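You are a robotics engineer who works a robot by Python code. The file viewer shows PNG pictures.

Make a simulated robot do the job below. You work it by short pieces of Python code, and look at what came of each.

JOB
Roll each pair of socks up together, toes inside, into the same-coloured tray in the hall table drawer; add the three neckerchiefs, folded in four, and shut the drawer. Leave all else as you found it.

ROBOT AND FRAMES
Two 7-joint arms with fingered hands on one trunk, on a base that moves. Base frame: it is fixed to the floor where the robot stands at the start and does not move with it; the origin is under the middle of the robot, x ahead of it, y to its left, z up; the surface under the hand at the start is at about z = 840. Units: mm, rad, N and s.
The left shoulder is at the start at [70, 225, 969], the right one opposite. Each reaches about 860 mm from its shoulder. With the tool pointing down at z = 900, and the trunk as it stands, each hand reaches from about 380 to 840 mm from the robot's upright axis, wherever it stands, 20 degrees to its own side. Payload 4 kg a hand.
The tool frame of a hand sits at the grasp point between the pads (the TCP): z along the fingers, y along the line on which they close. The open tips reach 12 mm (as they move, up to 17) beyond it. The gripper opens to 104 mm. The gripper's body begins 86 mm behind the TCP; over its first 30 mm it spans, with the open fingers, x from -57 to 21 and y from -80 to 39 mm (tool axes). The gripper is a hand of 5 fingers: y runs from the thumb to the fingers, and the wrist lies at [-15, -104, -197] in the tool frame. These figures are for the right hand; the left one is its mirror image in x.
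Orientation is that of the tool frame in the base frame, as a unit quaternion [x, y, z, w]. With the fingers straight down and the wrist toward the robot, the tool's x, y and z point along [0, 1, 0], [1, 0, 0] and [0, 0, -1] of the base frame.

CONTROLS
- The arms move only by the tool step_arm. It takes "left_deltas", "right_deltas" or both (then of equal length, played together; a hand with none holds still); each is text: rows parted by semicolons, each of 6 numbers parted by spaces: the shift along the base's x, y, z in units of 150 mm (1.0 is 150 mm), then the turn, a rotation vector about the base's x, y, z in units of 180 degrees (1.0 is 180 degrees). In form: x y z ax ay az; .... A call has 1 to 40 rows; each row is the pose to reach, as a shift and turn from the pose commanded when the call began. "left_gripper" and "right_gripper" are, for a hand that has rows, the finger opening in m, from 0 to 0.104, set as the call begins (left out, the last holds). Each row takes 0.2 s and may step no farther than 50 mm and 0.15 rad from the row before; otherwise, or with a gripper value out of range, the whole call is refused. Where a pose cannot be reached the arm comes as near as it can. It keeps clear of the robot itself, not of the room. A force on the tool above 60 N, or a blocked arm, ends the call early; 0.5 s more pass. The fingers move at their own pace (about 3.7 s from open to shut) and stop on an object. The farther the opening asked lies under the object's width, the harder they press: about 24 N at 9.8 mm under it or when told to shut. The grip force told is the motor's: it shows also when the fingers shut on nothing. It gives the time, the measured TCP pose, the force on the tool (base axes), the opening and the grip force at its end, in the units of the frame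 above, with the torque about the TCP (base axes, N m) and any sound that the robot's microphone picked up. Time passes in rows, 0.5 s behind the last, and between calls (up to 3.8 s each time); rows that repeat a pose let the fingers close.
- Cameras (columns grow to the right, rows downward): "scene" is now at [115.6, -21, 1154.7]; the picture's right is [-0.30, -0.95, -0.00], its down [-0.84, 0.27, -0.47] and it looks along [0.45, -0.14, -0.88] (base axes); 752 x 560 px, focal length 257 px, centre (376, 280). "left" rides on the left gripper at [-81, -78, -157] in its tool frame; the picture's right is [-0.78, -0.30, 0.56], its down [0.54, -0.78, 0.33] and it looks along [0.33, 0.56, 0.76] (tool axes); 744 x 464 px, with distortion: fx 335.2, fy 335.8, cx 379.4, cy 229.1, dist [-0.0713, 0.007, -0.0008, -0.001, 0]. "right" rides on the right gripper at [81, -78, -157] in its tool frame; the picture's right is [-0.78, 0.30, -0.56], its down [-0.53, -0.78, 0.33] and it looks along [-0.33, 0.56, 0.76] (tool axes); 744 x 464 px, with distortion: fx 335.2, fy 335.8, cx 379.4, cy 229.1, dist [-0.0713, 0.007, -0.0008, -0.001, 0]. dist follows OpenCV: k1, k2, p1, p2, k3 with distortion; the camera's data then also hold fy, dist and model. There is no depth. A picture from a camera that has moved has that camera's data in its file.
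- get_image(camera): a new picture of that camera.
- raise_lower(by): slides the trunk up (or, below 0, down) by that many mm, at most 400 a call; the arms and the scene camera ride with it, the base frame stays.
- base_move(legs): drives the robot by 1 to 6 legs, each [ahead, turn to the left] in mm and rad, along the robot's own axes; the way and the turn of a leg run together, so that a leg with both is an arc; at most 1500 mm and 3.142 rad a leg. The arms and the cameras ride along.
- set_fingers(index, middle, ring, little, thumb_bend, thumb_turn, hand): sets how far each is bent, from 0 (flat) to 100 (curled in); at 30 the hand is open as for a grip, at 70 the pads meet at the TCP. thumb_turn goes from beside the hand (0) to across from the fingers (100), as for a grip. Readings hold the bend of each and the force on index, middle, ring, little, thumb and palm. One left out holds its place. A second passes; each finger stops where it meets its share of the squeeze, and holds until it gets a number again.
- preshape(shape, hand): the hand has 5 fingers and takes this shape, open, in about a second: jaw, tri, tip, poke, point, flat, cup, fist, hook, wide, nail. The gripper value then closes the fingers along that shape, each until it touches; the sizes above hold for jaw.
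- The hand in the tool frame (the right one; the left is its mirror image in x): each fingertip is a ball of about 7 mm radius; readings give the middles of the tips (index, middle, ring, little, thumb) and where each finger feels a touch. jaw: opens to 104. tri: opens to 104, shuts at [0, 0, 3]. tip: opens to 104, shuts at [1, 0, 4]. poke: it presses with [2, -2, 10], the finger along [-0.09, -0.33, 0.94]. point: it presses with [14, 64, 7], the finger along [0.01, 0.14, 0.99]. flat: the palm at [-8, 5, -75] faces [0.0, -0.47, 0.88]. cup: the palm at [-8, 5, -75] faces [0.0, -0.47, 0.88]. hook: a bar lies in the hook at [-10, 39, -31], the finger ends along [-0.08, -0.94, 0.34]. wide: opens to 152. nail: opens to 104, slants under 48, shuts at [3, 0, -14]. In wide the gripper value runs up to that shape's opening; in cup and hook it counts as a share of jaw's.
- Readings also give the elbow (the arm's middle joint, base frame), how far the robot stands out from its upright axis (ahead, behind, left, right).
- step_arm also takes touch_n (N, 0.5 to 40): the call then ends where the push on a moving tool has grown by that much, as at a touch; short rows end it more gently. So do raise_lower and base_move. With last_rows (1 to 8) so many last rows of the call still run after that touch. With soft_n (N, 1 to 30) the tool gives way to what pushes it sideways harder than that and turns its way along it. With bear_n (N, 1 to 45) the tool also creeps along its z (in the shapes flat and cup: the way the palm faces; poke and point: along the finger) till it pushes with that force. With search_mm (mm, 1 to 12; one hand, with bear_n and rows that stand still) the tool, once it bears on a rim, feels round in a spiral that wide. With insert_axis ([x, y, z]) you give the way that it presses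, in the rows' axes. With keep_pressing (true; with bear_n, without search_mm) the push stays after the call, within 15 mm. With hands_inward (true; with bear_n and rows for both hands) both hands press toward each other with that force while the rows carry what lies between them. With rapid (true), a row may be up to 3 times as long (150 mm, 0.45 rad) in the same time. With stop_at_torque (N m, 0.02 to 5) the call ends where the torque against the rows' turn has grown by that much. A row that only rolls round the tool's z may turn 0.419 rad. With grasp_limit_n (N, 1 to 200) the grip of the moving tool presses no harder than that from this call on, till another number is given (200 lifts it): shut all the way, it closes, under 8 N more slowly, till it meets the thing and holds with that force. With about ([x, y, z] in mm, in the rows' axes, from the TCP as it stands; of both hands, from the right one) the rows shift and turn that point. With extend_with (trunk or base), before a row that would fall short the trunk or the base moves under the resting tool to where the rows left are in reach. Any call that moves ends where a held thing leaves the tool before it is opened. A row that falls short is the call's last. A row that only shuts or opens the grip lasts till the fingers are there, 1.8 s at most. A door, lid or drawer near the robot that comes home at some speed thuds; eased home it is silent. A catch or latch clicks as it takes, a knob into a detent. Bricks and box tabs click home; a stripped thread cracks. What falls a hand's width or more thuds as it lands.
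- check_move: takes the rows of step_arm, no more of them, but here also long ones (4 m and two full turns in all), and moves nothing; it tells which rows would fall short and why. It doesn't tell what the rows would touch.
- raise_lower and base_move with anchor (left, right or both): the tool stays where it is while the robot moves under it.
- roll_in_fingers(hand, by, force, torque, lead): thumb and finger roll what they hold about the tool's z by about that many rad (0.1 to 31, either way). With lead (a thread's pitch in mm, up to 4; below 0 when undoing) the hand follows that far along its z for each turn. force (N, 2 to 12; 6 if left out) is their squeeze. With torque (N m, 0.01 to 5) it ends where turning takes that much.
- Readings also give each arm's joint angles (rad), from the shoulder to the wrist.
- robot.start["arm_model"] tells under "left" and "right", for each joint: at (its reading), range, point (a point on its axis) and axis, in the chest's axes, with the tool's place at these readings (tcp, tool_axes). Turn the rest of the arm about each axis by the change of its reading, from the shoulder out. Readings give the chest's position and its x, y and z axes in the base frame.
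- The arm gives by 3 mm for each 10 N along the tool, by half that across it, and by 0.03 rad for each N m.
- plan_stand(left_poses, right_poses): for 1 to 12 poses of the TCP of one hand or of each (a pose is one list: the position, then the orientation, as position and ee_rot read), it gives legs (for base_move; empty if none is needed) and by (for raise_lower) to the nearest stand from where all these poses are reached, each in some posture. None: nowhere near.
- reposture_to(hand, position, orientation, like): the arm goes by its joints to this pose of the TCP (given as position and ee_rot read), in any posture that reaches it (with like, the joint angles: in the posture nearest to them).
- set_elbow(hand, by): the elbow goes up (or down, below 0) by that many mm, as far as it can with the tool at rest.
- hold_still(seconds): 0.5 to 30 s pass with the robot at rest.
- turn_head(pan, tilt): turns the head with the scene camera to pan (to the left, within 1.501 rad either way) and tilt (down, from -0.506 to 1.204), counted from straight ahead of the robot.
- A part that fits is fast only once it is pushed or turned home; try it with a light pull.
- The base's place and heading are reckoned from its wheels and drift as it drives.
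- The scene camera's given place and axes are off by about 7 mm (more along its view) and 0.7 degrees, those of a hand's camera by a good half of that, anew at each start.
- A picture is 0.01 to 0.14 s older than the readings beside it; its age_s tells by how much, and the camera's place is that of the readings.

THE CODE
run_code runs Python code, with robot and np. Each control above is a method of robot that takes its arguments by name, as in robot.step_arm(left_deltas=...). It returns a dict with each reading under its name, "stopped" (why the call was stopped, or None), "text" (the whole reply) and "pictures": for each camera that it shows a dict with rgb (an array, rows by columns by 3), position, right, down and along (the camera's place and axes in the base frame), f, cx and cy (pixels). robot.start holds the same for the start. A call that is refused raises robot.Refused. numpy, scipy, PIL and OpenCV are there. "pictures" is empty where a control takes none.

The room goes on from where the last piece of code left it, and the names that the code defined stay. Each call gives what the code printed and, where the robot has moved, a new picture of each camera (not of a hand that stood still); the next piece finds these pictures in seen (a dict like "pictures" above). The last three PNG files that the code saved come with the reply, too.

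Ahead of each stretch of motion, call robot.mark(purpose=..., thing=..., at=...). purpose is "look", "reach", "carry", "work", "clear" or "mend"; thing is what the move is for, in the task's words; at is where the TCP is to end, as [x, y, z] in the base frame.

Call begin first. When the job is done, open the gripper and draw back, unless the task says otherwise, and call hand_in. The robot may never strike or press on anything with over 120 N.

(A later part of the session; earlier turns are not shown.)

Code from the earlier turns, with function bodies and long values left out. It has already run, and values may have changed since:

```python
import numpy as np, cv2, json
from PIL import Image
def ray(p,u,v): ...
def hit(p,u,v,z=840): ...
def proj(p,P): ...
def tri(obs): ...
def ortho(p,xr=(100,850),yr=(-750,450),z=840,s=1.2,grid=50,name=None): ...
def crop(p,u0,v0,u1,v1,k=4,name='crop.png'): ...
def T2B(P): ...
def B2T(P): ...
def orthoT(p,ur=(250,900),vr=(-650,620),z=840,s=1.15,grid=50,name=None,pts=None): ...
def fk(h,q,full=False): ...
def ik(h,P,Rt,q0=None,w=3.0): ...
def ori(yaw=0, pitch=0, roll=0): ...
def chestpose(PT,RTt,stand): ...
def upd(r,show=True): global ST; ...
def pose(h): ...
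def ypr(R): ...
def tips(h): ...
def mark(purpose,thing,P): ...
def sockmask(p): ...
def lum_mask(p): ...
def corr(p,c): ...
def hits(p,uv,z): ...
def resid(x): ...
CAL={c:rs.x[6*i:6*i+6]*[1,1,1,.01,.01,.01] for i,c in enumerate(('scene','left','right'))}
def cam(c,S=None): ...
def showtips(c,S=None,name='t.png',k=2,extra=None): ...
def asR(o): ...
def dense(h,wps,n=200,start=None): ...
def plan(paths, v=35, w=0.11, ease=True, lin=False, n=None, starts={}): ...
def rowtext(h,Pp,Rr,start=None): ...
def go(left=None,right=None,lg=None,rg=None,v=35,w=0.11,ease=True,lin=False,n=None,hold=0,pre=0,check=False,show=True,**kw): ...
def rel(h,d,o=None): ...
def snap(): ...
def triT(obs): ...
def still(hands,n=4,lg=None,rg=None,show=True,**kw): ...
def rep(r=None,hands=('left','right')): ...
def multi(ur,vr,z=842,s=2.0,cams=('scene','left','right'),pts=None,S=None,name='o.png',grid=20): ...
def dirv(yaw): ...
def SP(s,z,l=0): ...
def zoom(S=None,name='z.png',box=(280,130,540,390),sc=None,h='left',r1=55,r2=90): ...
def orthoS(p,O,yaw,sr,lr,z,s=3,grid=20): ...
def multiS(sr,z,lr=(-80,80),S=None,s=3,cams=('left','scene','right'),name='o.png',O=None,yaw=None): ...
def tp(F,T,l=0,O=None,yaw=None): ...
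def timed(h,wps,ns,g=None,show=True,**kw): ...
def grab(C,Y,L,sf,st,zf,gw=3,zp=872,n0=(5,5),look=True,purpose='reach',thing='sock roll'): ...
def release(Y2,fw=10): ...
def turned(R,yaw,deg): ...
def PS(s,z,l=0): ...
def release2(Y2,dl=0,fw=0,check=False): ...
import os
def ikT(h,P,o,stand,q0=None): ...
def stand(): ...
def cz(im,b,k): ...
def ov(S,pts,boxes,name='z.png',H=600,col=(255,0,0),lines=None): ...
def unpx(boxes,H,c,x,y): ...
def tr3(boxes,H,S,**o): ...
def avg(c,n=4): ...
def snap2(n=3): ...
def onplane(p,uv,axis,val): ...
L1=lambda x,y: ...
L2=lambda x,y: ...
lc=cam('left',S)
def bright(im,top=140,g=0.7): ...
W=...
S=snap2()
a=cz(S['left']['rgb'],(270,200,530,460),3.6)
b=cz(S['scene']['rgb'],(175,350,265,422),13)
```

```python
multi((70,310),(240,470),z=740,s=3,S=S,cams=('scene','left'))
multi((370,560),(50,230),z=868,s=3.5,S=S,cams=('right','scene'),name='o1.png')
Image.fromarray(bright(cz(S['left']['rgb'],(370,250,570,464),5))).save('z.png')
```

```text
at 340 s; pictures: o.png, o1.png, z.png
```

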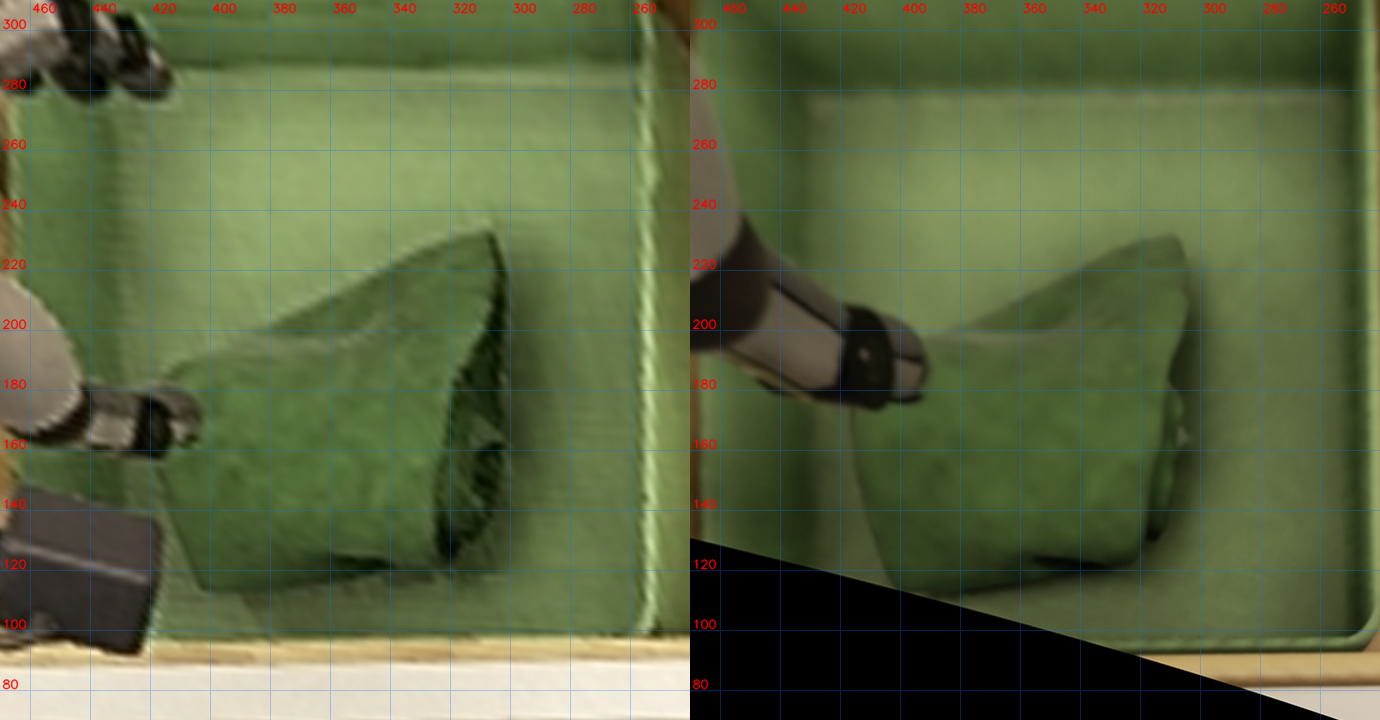

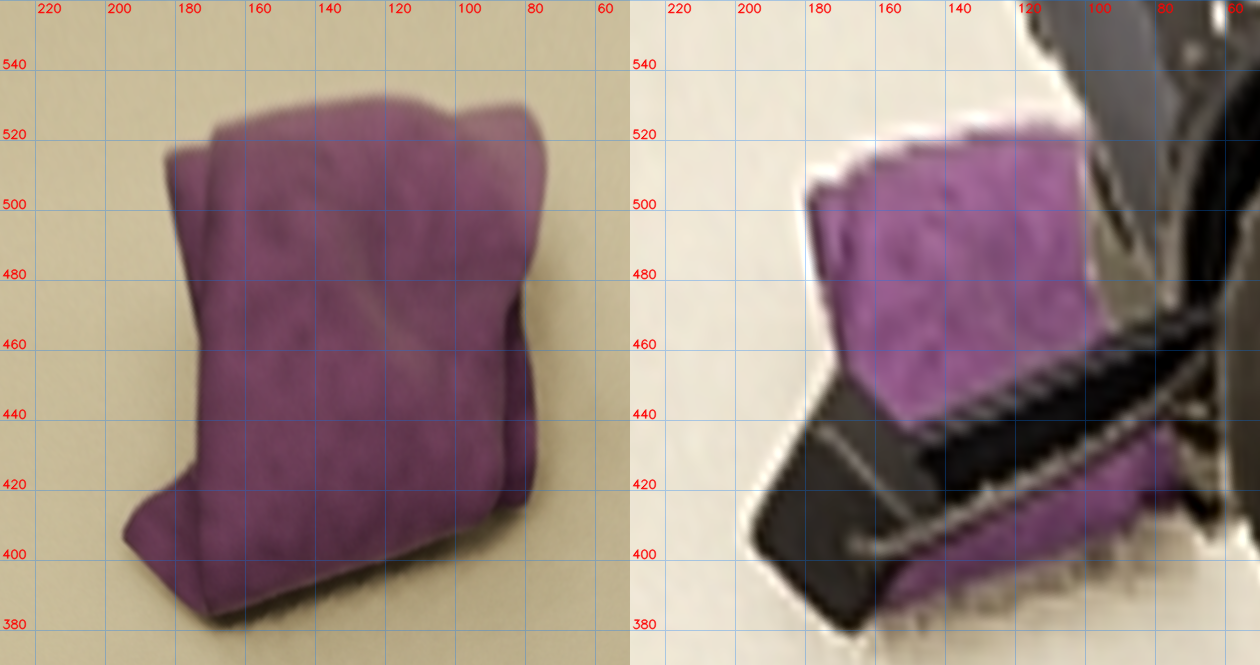

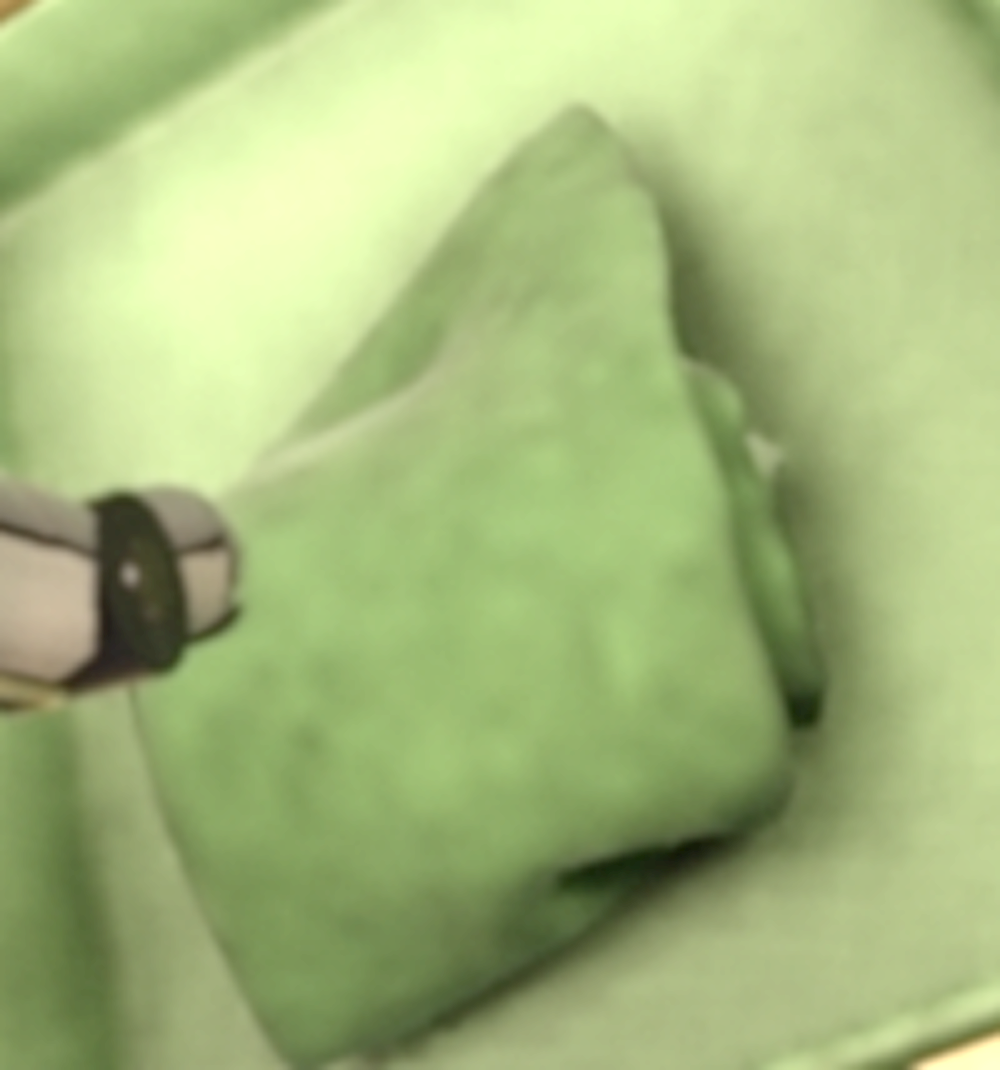

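```python
C=np.array([460,127,0.]);Y=14
a,_=tp((34,915),(-62,897),6,C,Y);c,g=tp((32,884),(-68,852),6,C,Y);print(a,c,g)
go(right=[a,c],check=True)
mark('reach','purple pair of socks',c[0])
r=timed('right',[a,c],[5,5],g=g)
print(tips('right').round(0))
S=snap();ov(S,[],{'right':(229,170,489,430),'scene':(275,215,395,315)},H=600)
```

```text
(array([444.33847814, 129.27882581, 909.44005265]), (14, np.float64(-10.619655276155134))) (array([440.0481165 , 128.20911851, 871.33348452]), (14, np.float64(-17.744671625056935))) 89.9952379872535
every row is in reach
right fingertips at the last pose, as now bent (base frame): [[503.0, 14.0, 881.0], [502.0, -3.0, 881.0], [502.0, -20.0, 885.0], [498.0, -35.0, 899.0], [415.0, 10.0, 854.0]]
t 342.7 stopped: None {}
  right P [440.4 128.5 871.1] ypr [ 14.  -17.5   0.1] F [-0.6 -0.3 -0.5] w 92.8 gf 0.0 ff [0.0, 0.0, 0.0, 0.0, 0.1, 0.0] q [ 0.98  0.02 -1.24  1.42  0.12 -1.22  1.07]
  rows 10 wall 14s
[[488. 147. 883.]
 [492. 130. 883.]
 [496. 114. 888.]
 [494.  97. 903.]
 [392. 117. 852.]]
at 343 s; pictures: scene, right, z.png
```

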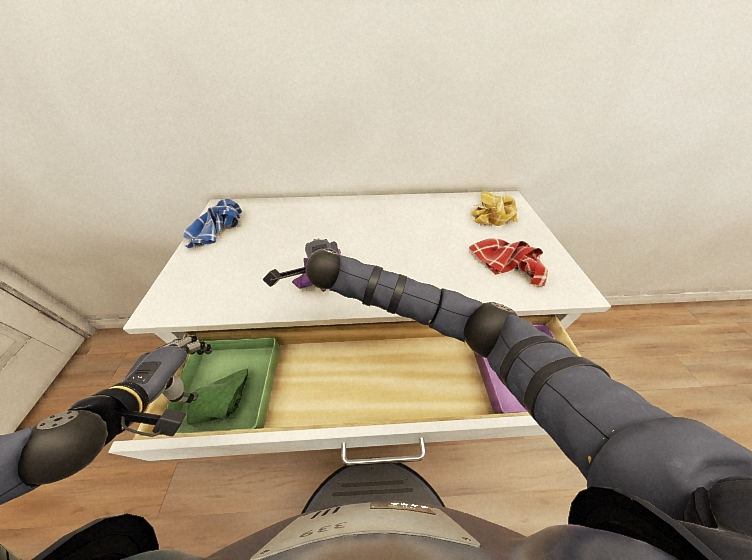

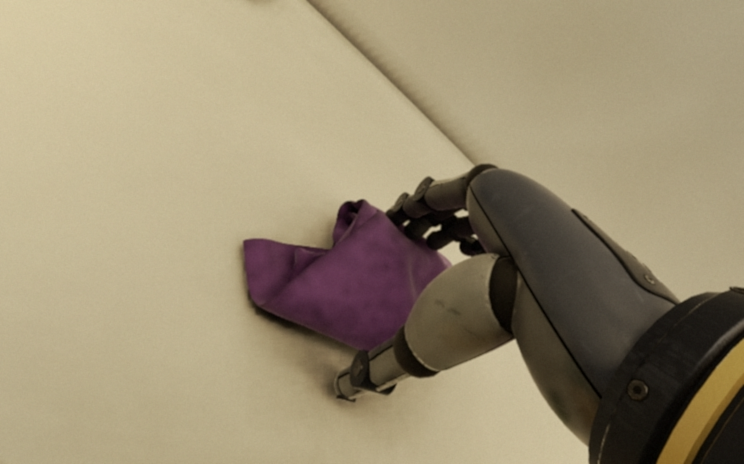

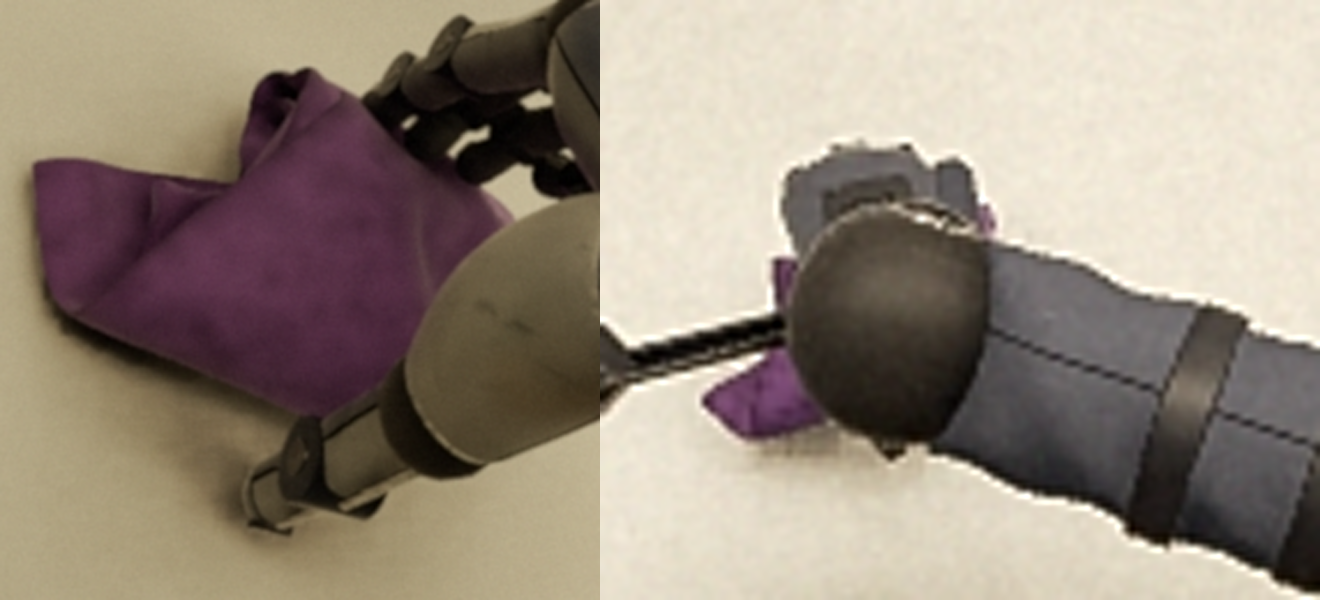

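```python
r=go(right=[((446,130,862),(14,-18))],n=17,ease=False,lin=True,rg=0)
mark('carry','purple pair of socks',(170,-385,750))
r=go(right=[((444,129,880),(14,-19)),((425,110,940),(12,-20))],v=16)
S=snap();ov(S,[],{'right':(209,170,489,450),'scene':(275,215,395,315)},H=600)
```

```text
t 349.8 stopped: None {}
  right P [444.6 129.5 867.2] ypr [ 14.3 -18.2  -0.2] F [-3.9 -1.2  7.3] w 1.2 gf 23.5 ff [0.1, 0.0, 0.0, 0.0, 0.0, 0.0] q [ 0.97  0.02 -1.24  1.39  0.1  -1.19  1.07]
  rows 17 wall 128s
t 351.8 stopped: None {}
  right P [426.4 110.2 934.6] ypr [ 11.6 -19.8   0.2] F [-1.7  0.5 -3.4] w 0.8 gf 24.2 ff [0.0, 0.0, 0.0, 0.0, 0.1, 0.0] q [ 1.02  0.07 -1.19  1.61  0.13 -1.39  1.07]
  rows 7 wall 40s
at 352 s; pictures: scene, right, z.png
```

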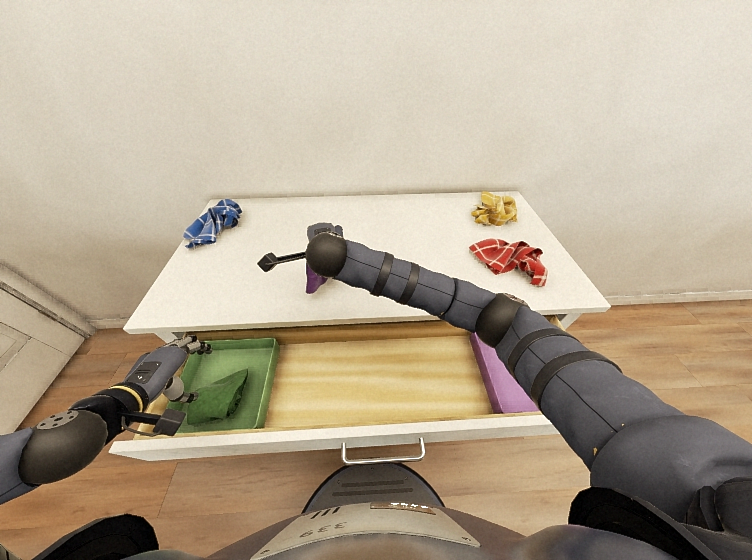

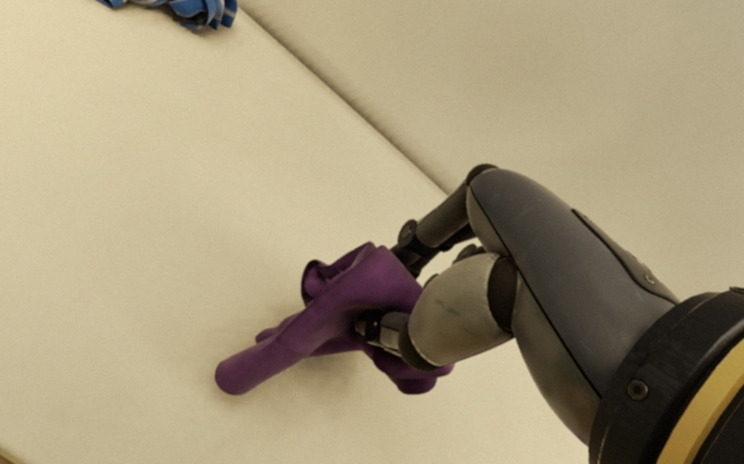

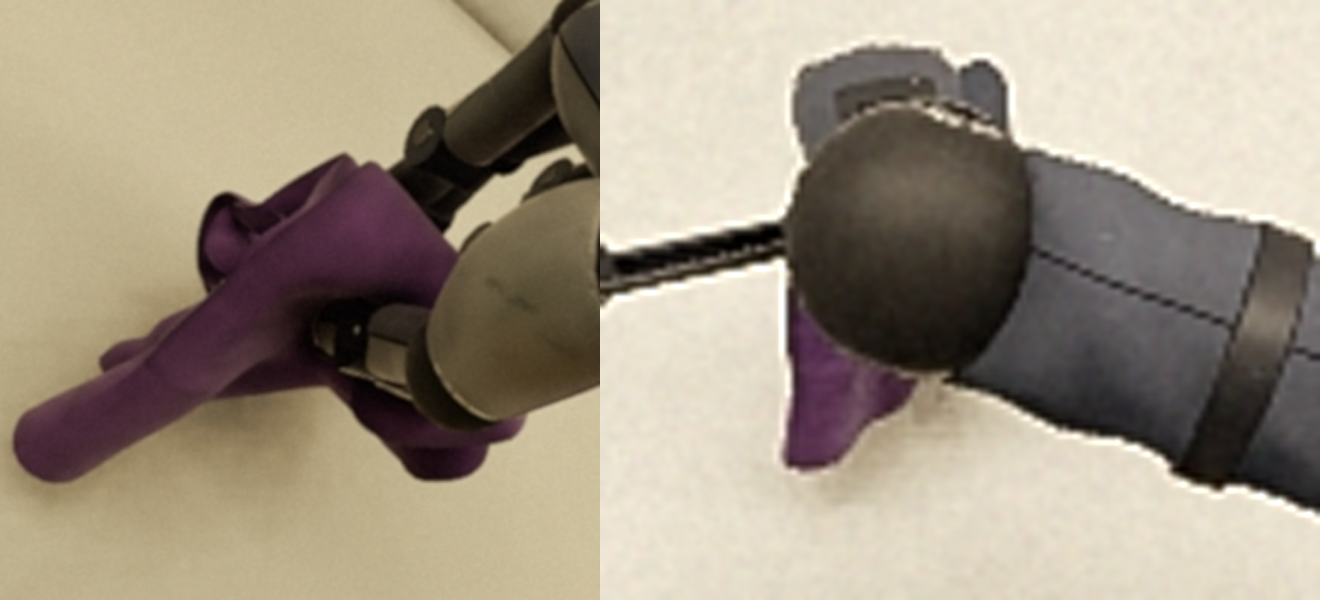

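```python
S=snap2()
Pq,e=triT([(cam('right',S),226,388),(cam('scene',S),311,292)]);print(Pq,e)
P,R=pose('right');print(Pq-P,(Pq-P)@R)
Image.fromarray(bright(cz(S['right']['rgb'],(200,210,480,410),6))).save('z.png')
Image.fromarray(S['left']['rgb']).save('r.png')
```

```text
[369.6 143.2 863.2] [2.2 2.2]
[-56.82049552  33.01047689 -71.4       ] [ 43.61672153 -70.28378354  50.73452148]
at 352 s; pictures: z.png, r.png
```

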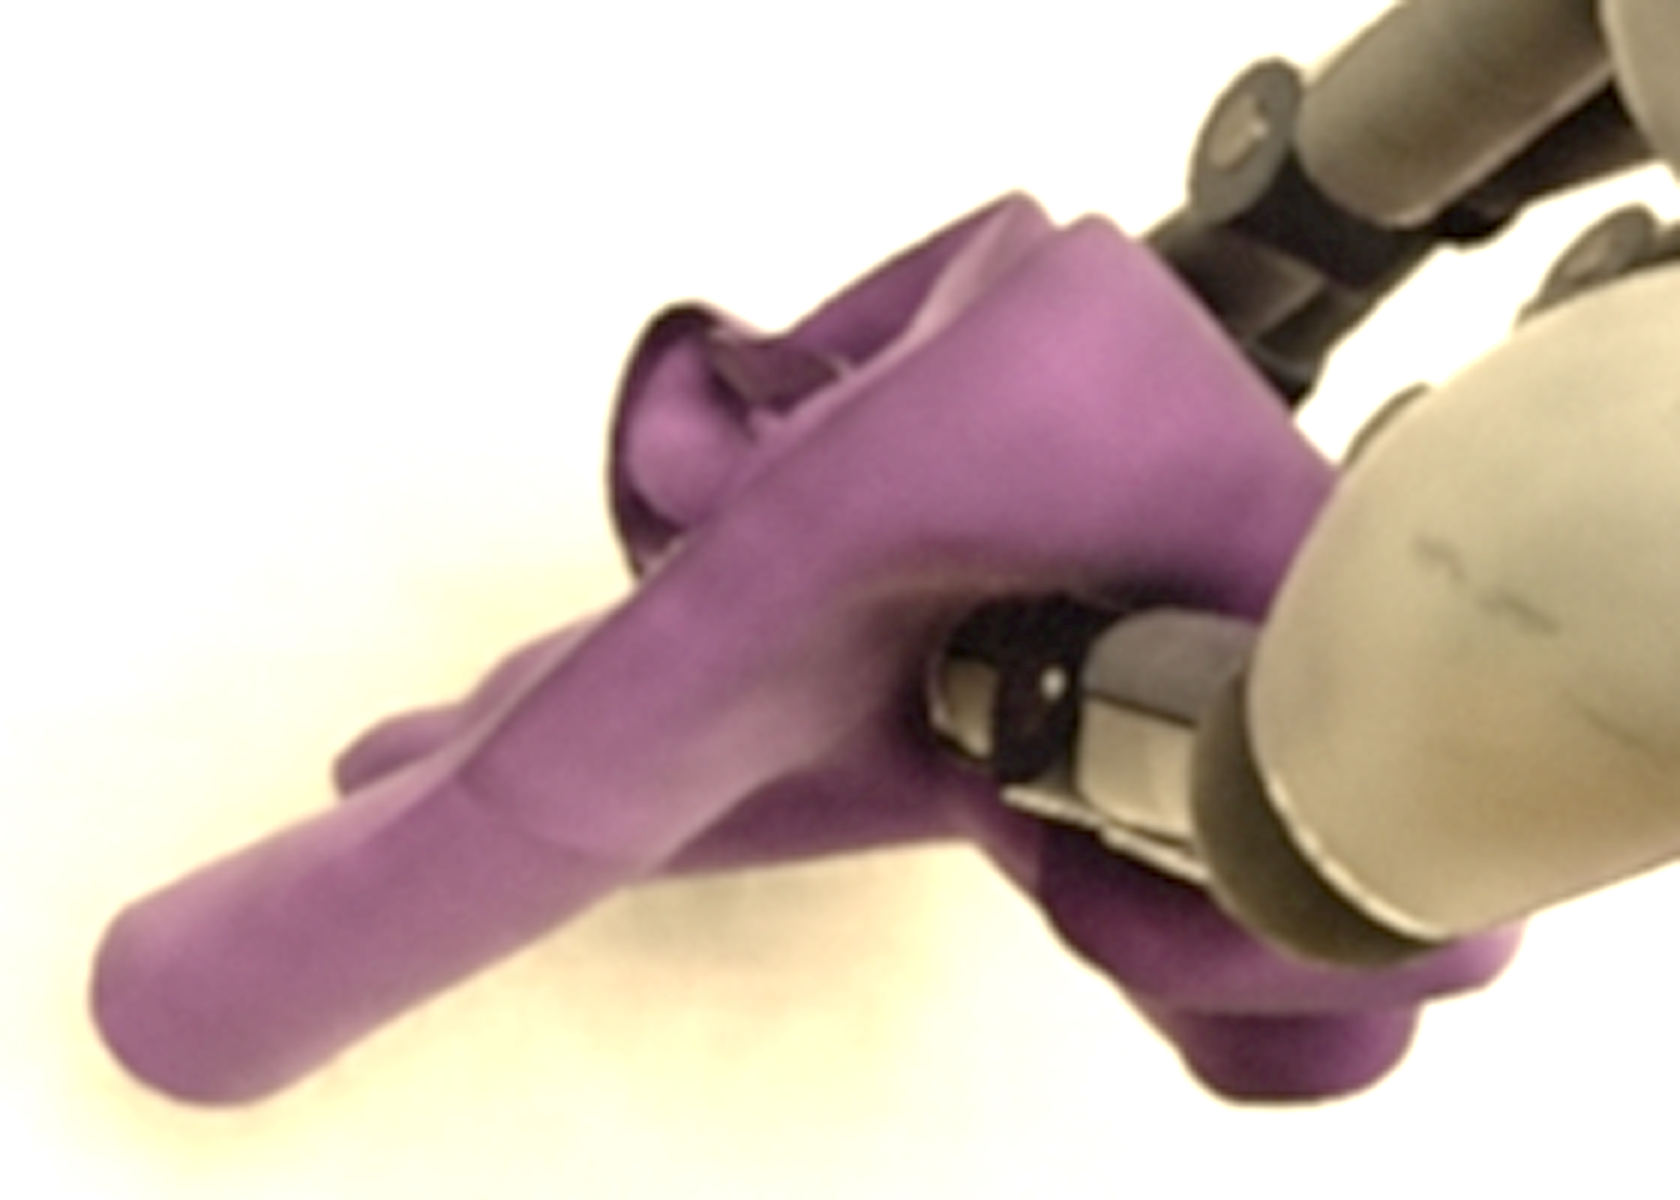

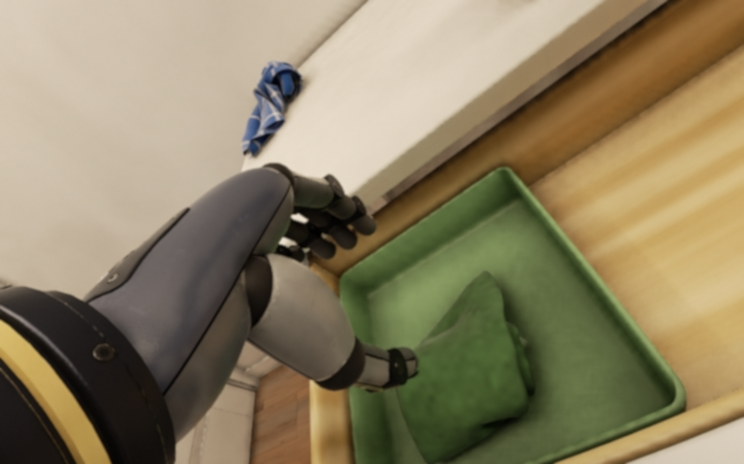

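```python
W=[((370,-80,945),(8,-20)),((262,-330,935),(3,-20)),((242,-392,872),(2,-22)),((248,-394,808),(2,-23))]
W2=[((240,-394,787),(2,-23)),((205,-391,777),(2,-18)),((170,-388,768),(2,-10))]
go(right=W+W2,check=True)
r=go(right=W,v=30)
r=go(right=W2,v=13)
S=snap2()
a=cz(S['right']['rgb'],(200,200,490,460),3.6);b=cz(S['scene']['rgb'],(470,320,600,440),7.8)
Image.fromarray(bright(np.hstack([a[:936],b[:936]]),200)[::1,:1980]).save('z.png')
```

```text
every row is in reach
right fingertips at the last pose, as now bent (base frame): [[69.0, -413.0, 764.0], [66.0, -428.0, 763.0], [56.0, -446.0, 768.0], [85.0, -468.0, 787.0], [44.0, -415.0, 762.0]]
t 357.4 stopped: None {}
  right P [ 247.8 -393.7  807.8] ypr [  2.1 -22.9   0.1] F [-3.4  0.2 -1.8] w 0.8 gf 24.1 ff [0.0, 0.0, 0.1, 0.1, 0.1, 0.1] q [ 0.56  1.62 -1.44  2.14 -0.68 -0.59  2.14]
  rows 23 wall 99s
t 359.7 stopped: None {}
  right P [ 170.4 -388.3  768.9] ypr [  2.  -10.2  -0.1] F [-0.9 -1.3  0.8] w 0.4 gf 24.0 ff [0.0, 0.0, 0.1, 0.0, 0.1, 0.1] q [ 0.47  1.68 -1.48  2.22 -0.51 -0.58  1.99]
  rows 9 wall 42s
at 360 s; pictures: scene, right, z.png
```

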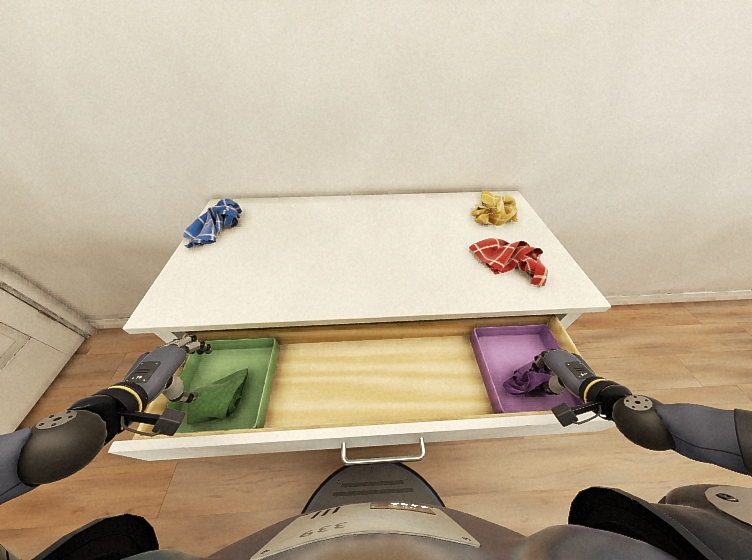

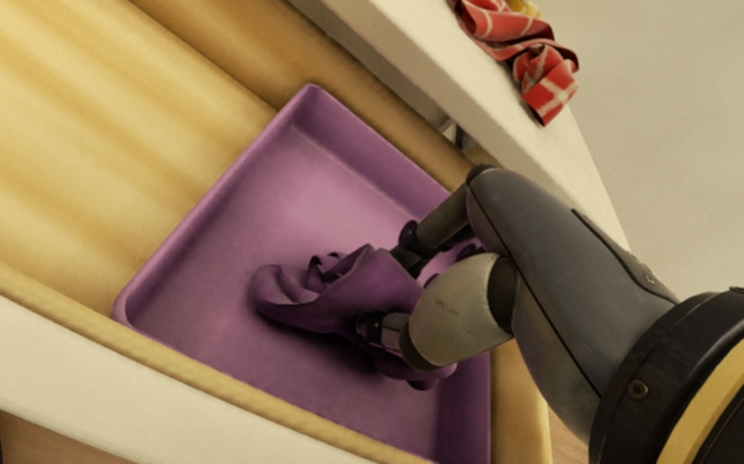

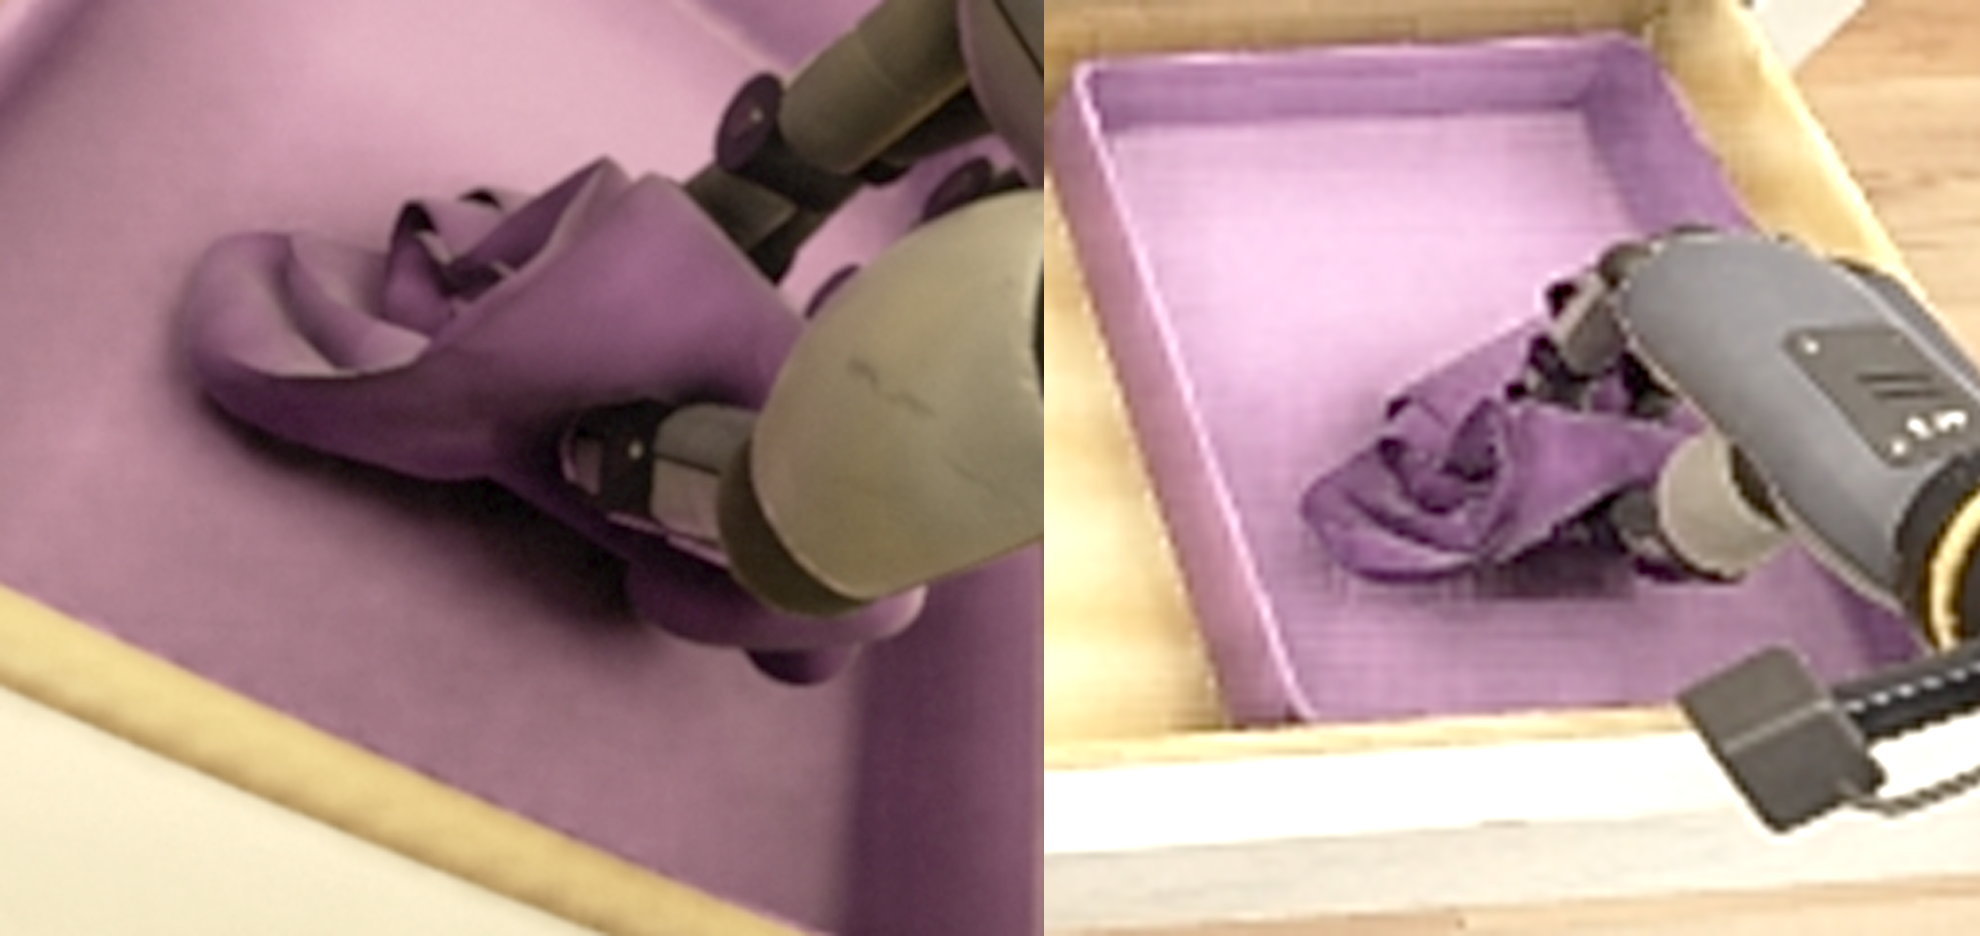

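```python
SN=S
r=go(right=[((172,-388,748),(2,-4))],v=9)
mark('clear','purple pair of socks',(182,-388,850))
r=timed('right',[((173,-388,751),(2,-5)),((173,-388,767),(2,-11)),((173,-388,800),(2,-14)),((184,-388,850),(2,-15))],[7,6,3,3],g=72)
S=snap2()
a=cz(S['right']['rgb'],(200,200,490,460),3.6);b=cz(S['scene']['rgb'],(470,320,600,440),7.8)
Image.fromarray(bright(np.hstack([a[:936],b[:936]]),200)[::1,:1980]).save('z.png')
multi((70,310),(-500,-270),z=740,s=3,S=S,cams=('scene','right'))
```

```text
t 361.0 stopped: None {}
  right P [ 172.  -387.5  748.6] ypr [ 2.  -4.2 -0.1] F [-0.8  1.4  3.5] w 0.0 gf 24.0 ff [0.0, 0.1, 0.0, 0.0, 0.0, 0.0] q [ 0.46  1.62 -1.42  2.17 -0.23 -0.54  1.75]
  rows 4 wall 26s
t 365.4 stopped: None {}
  right P [ 183.9 -388.   848.9] ypr [  2.  -14.7  -0.1] F [-2.  -0.9 -2.5] w 70.6 gf 0.1 ff [0.1, 0.0, 0.0, 0.1, 0.0, 0.0] q [ 0.53  1.86 -1.41  2.37 -0.43 -0.54  1.96]
  rows 19 wall 51s
at 365 s; pictures: scene, right, z.png, o.png
```

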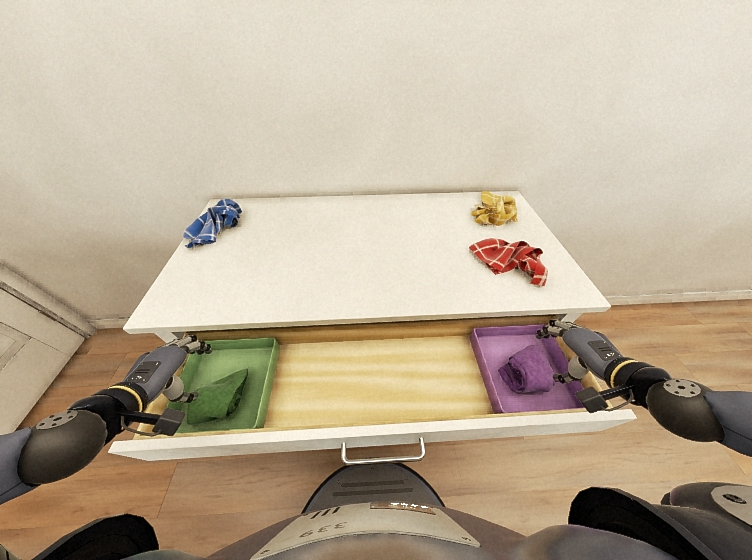

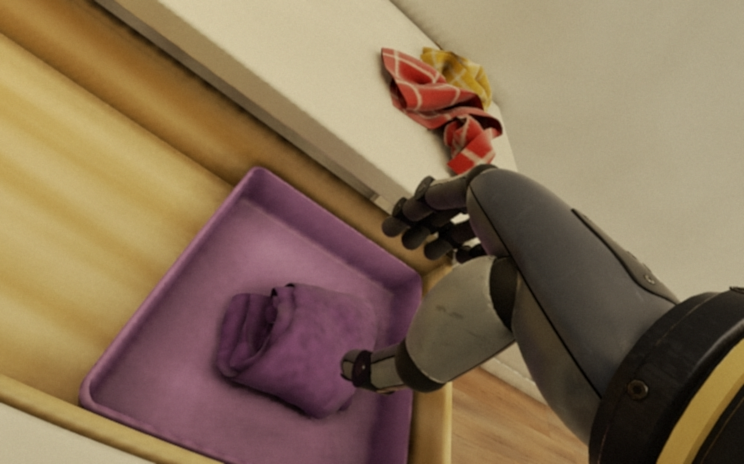

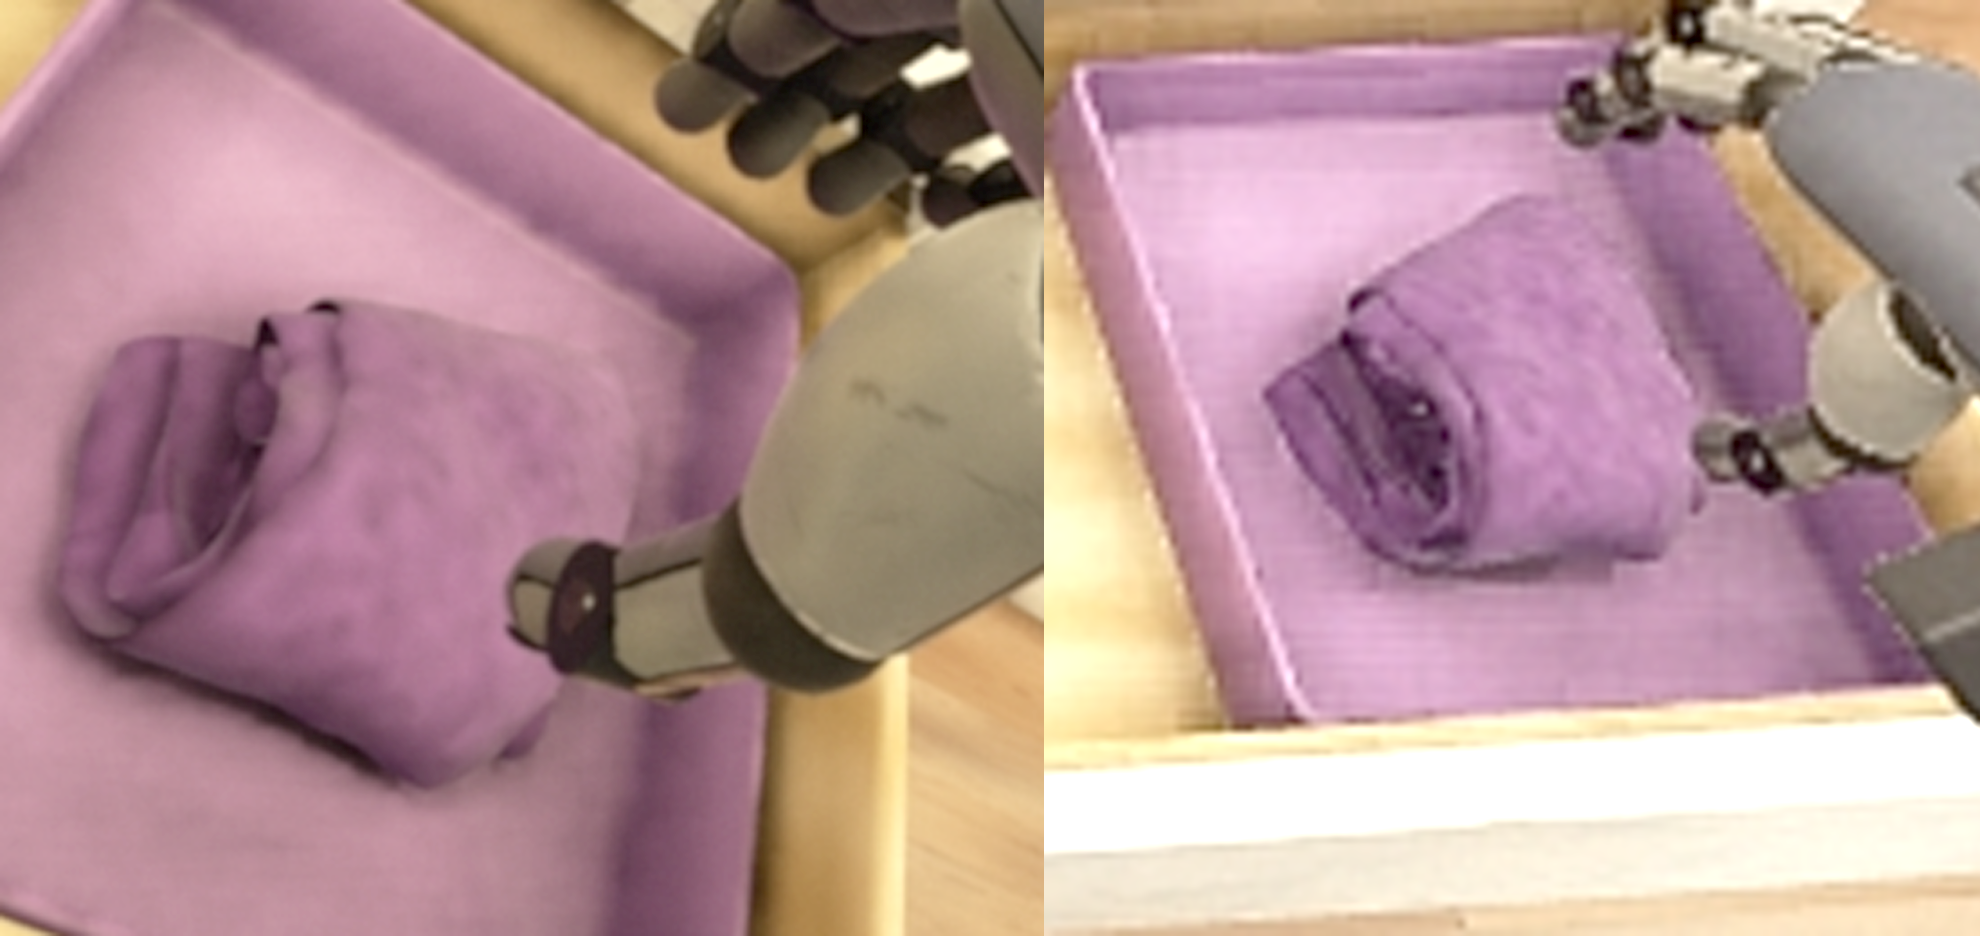

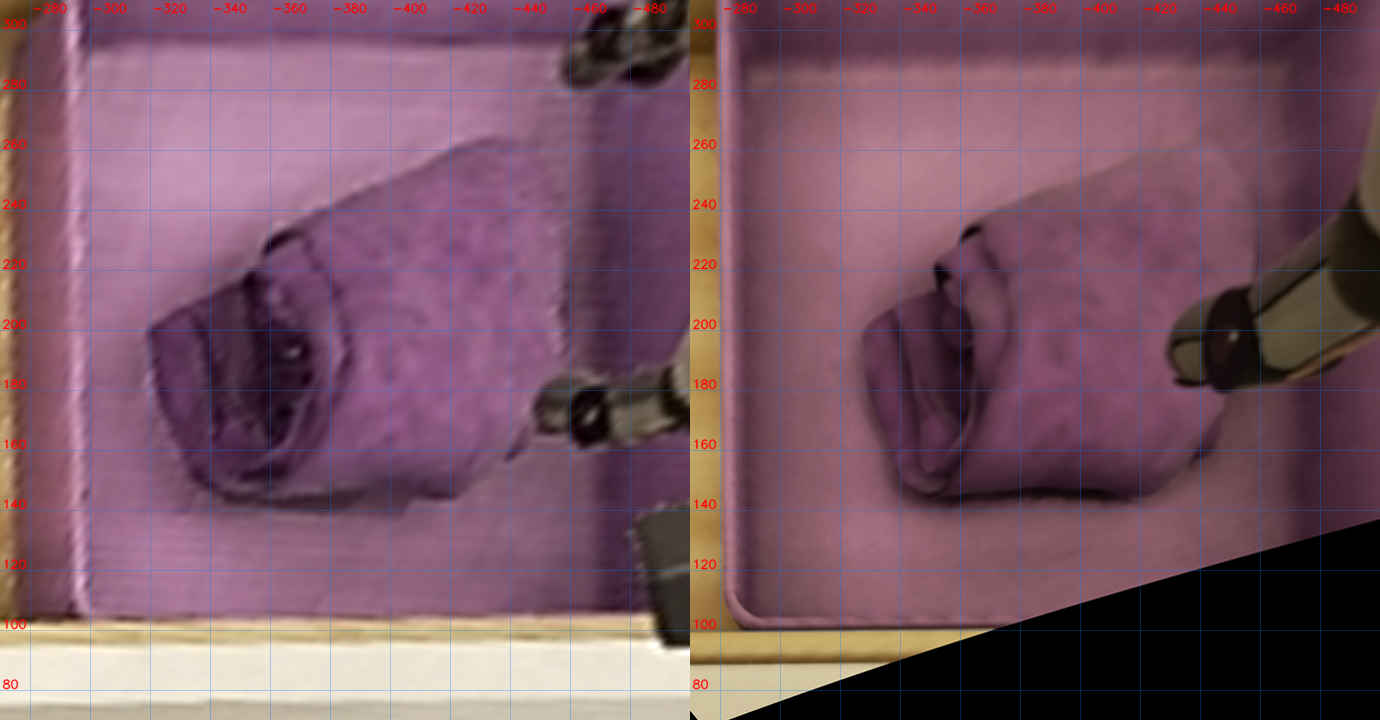

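```python
import glob
print(open('pics/000_right.json').read()[:600])
def loadpic(fn):
    j=json.load(open(fn));p={k:(np.array(v) if isinstance(v,list) else v) for k,v in j.items()}
    p['rgb']=np.array(Image.open(fn[:-5]+'.png').convert('RGB'));c=fn[:-5].split('_')[-1]
    return corr(p,CAL[c])
def cmask(im,col):
    hsv=cv2.cvtColor(im,cv2.COLOR_RGB2HSV).astype(int);H,Sa,V=hsv[...,0],hsv[...,1],hsv[...,2]
    if col=='red': return ((H<6)|(H>172))&(Sa>130)&(V>70)
    if col=='blue': return (H>100)&(H<118)&(Sa>90)&(V>60)
    if col=='yellow': return (H>17)&(H<28)&(Sa>150)&(V>120)
best={c:[] for c in ('red','blue','yellow')}
for fn in sorted(glob.glob('pics/*.png')):
    im=np.array(Image.open(fn).convert('RGB'))
    for c in best: best[c].append((int(cmask(im,c).sum()),fn))
for c in best: print(c,sorted(best[c])[::-1][:14])
```

```text
{"position": [354.1, -280.0, 1117.3], "right": [0.2979, -0.7753, 0.557], "down": [-0.7763, -0.5364, -0.3314], "along": [0.5556, -0.3336, -0.7616], "f": 335.2, "cx": 379.4, "cy": 229.1, "fy": 335.8, "dist": [-0.0713, 0.007, -0.0008, -0.001, 0], "model": "radial", "age_s": 0.029}
red [(4866, 'pics/000_right.png'), (4855, 'pics/001_right.png'), (4405, 'pics/008_right.png'), (4371, 'pics/004_right.png'), (4217, 'pics/000_scene.png'), (4208, 'pics/001_scene.png'), (2689, 'pics/574_right.png'), (2662, 'pics/571_right.png'), (2596, 'pics/573_right.png'), (2583, 'pics/572_right.png'), (2318, 'pics/584_right.png'), (2296, 'pics/583_right.png'), (2264, 'pics/585_right.png'), (2247, 'pics/586_right.png')]
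blue [(8273, 'pics/038_right.png'), (8230, 'pics/035_right.png'), (8158, 'pics/031_right.png'), (8129, 'pics/032_right.png'), (6530, 'pics/024_right.png'), (6438, 'pics/027_right.png'), (5311, 'pics/173_left.png'), (5290, 'pics/171_left.png'), (5193, 'pics/022_right.png'), (4637, 'pics/147_left.png'), (4611, 'pics/145_left.png'), (3902, 'pics/165_left.png'), (3888, 'pics/167_left.png'), (3699, 'pics/192_left.png')]
yellow [(13474, 'pics/585_right.png'), (13312, 'pics/586_right.png'), (13258, 'pics/583_right.png'), (12963, 'pics/584_right.png'), (9935, 'pics/573_right.png'), (9859, 'pics/572_right.png'), (9695, 'pics/571_right.png'), (9397, 'pics/574_right.png'), (5526, 'pics/203_right.png'), (5463, 'pics/204_right.png'), (3817, 'pics/008_right.png'), (3808, 'pics/004_right.png'), (3729, 'pics/488_right.png'), (3678, 'pics/489_right.png')]
at 365 s; pictures: none, as the robot has not moved
```

```python
def around(p,Pc,rad=130,H=620):
    Pb=T2B(np.array(Pc,float));u,v=proj(p,Pb);d=np.dot(Pb-p['position'],p['along']);r=max(20,rad*p['f']/d)
    M=np.array([[H/(2*r),0,-(u-r)*H/(2*r)],[0,H/(2*r),-(v-r)*H/(2*r)]])
    return cv2.warpAffine(p['rgb'],M,(H,H),flags=cv2.INTER_CUBIC)
RC=(485,-440,860)
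ps=[loadpic('pics/%s.json'%n) for n in ('000_scene','008_right','002_scene' if os.path.exists('pics/002_scene.json') else '001_scene')]+[cam('scene',S),cam('right',S),loadpic('pics/574_right.json')]
ims=[around(p,RC,160,650) for p in ps]
Image.fromarray(np.vstack([np.hstack(ims[:3]),np.hstack(ims[3:])])).save('z.png')
Image.fromarray(np.hstack([orthoT(p,(340,640),(-610,-280),z=850,s=2.9,grid=20) for p in (ps[0],ps[3])])).save('o.png')
```

```text
at 365 s; pictures: z.png, o.png
```

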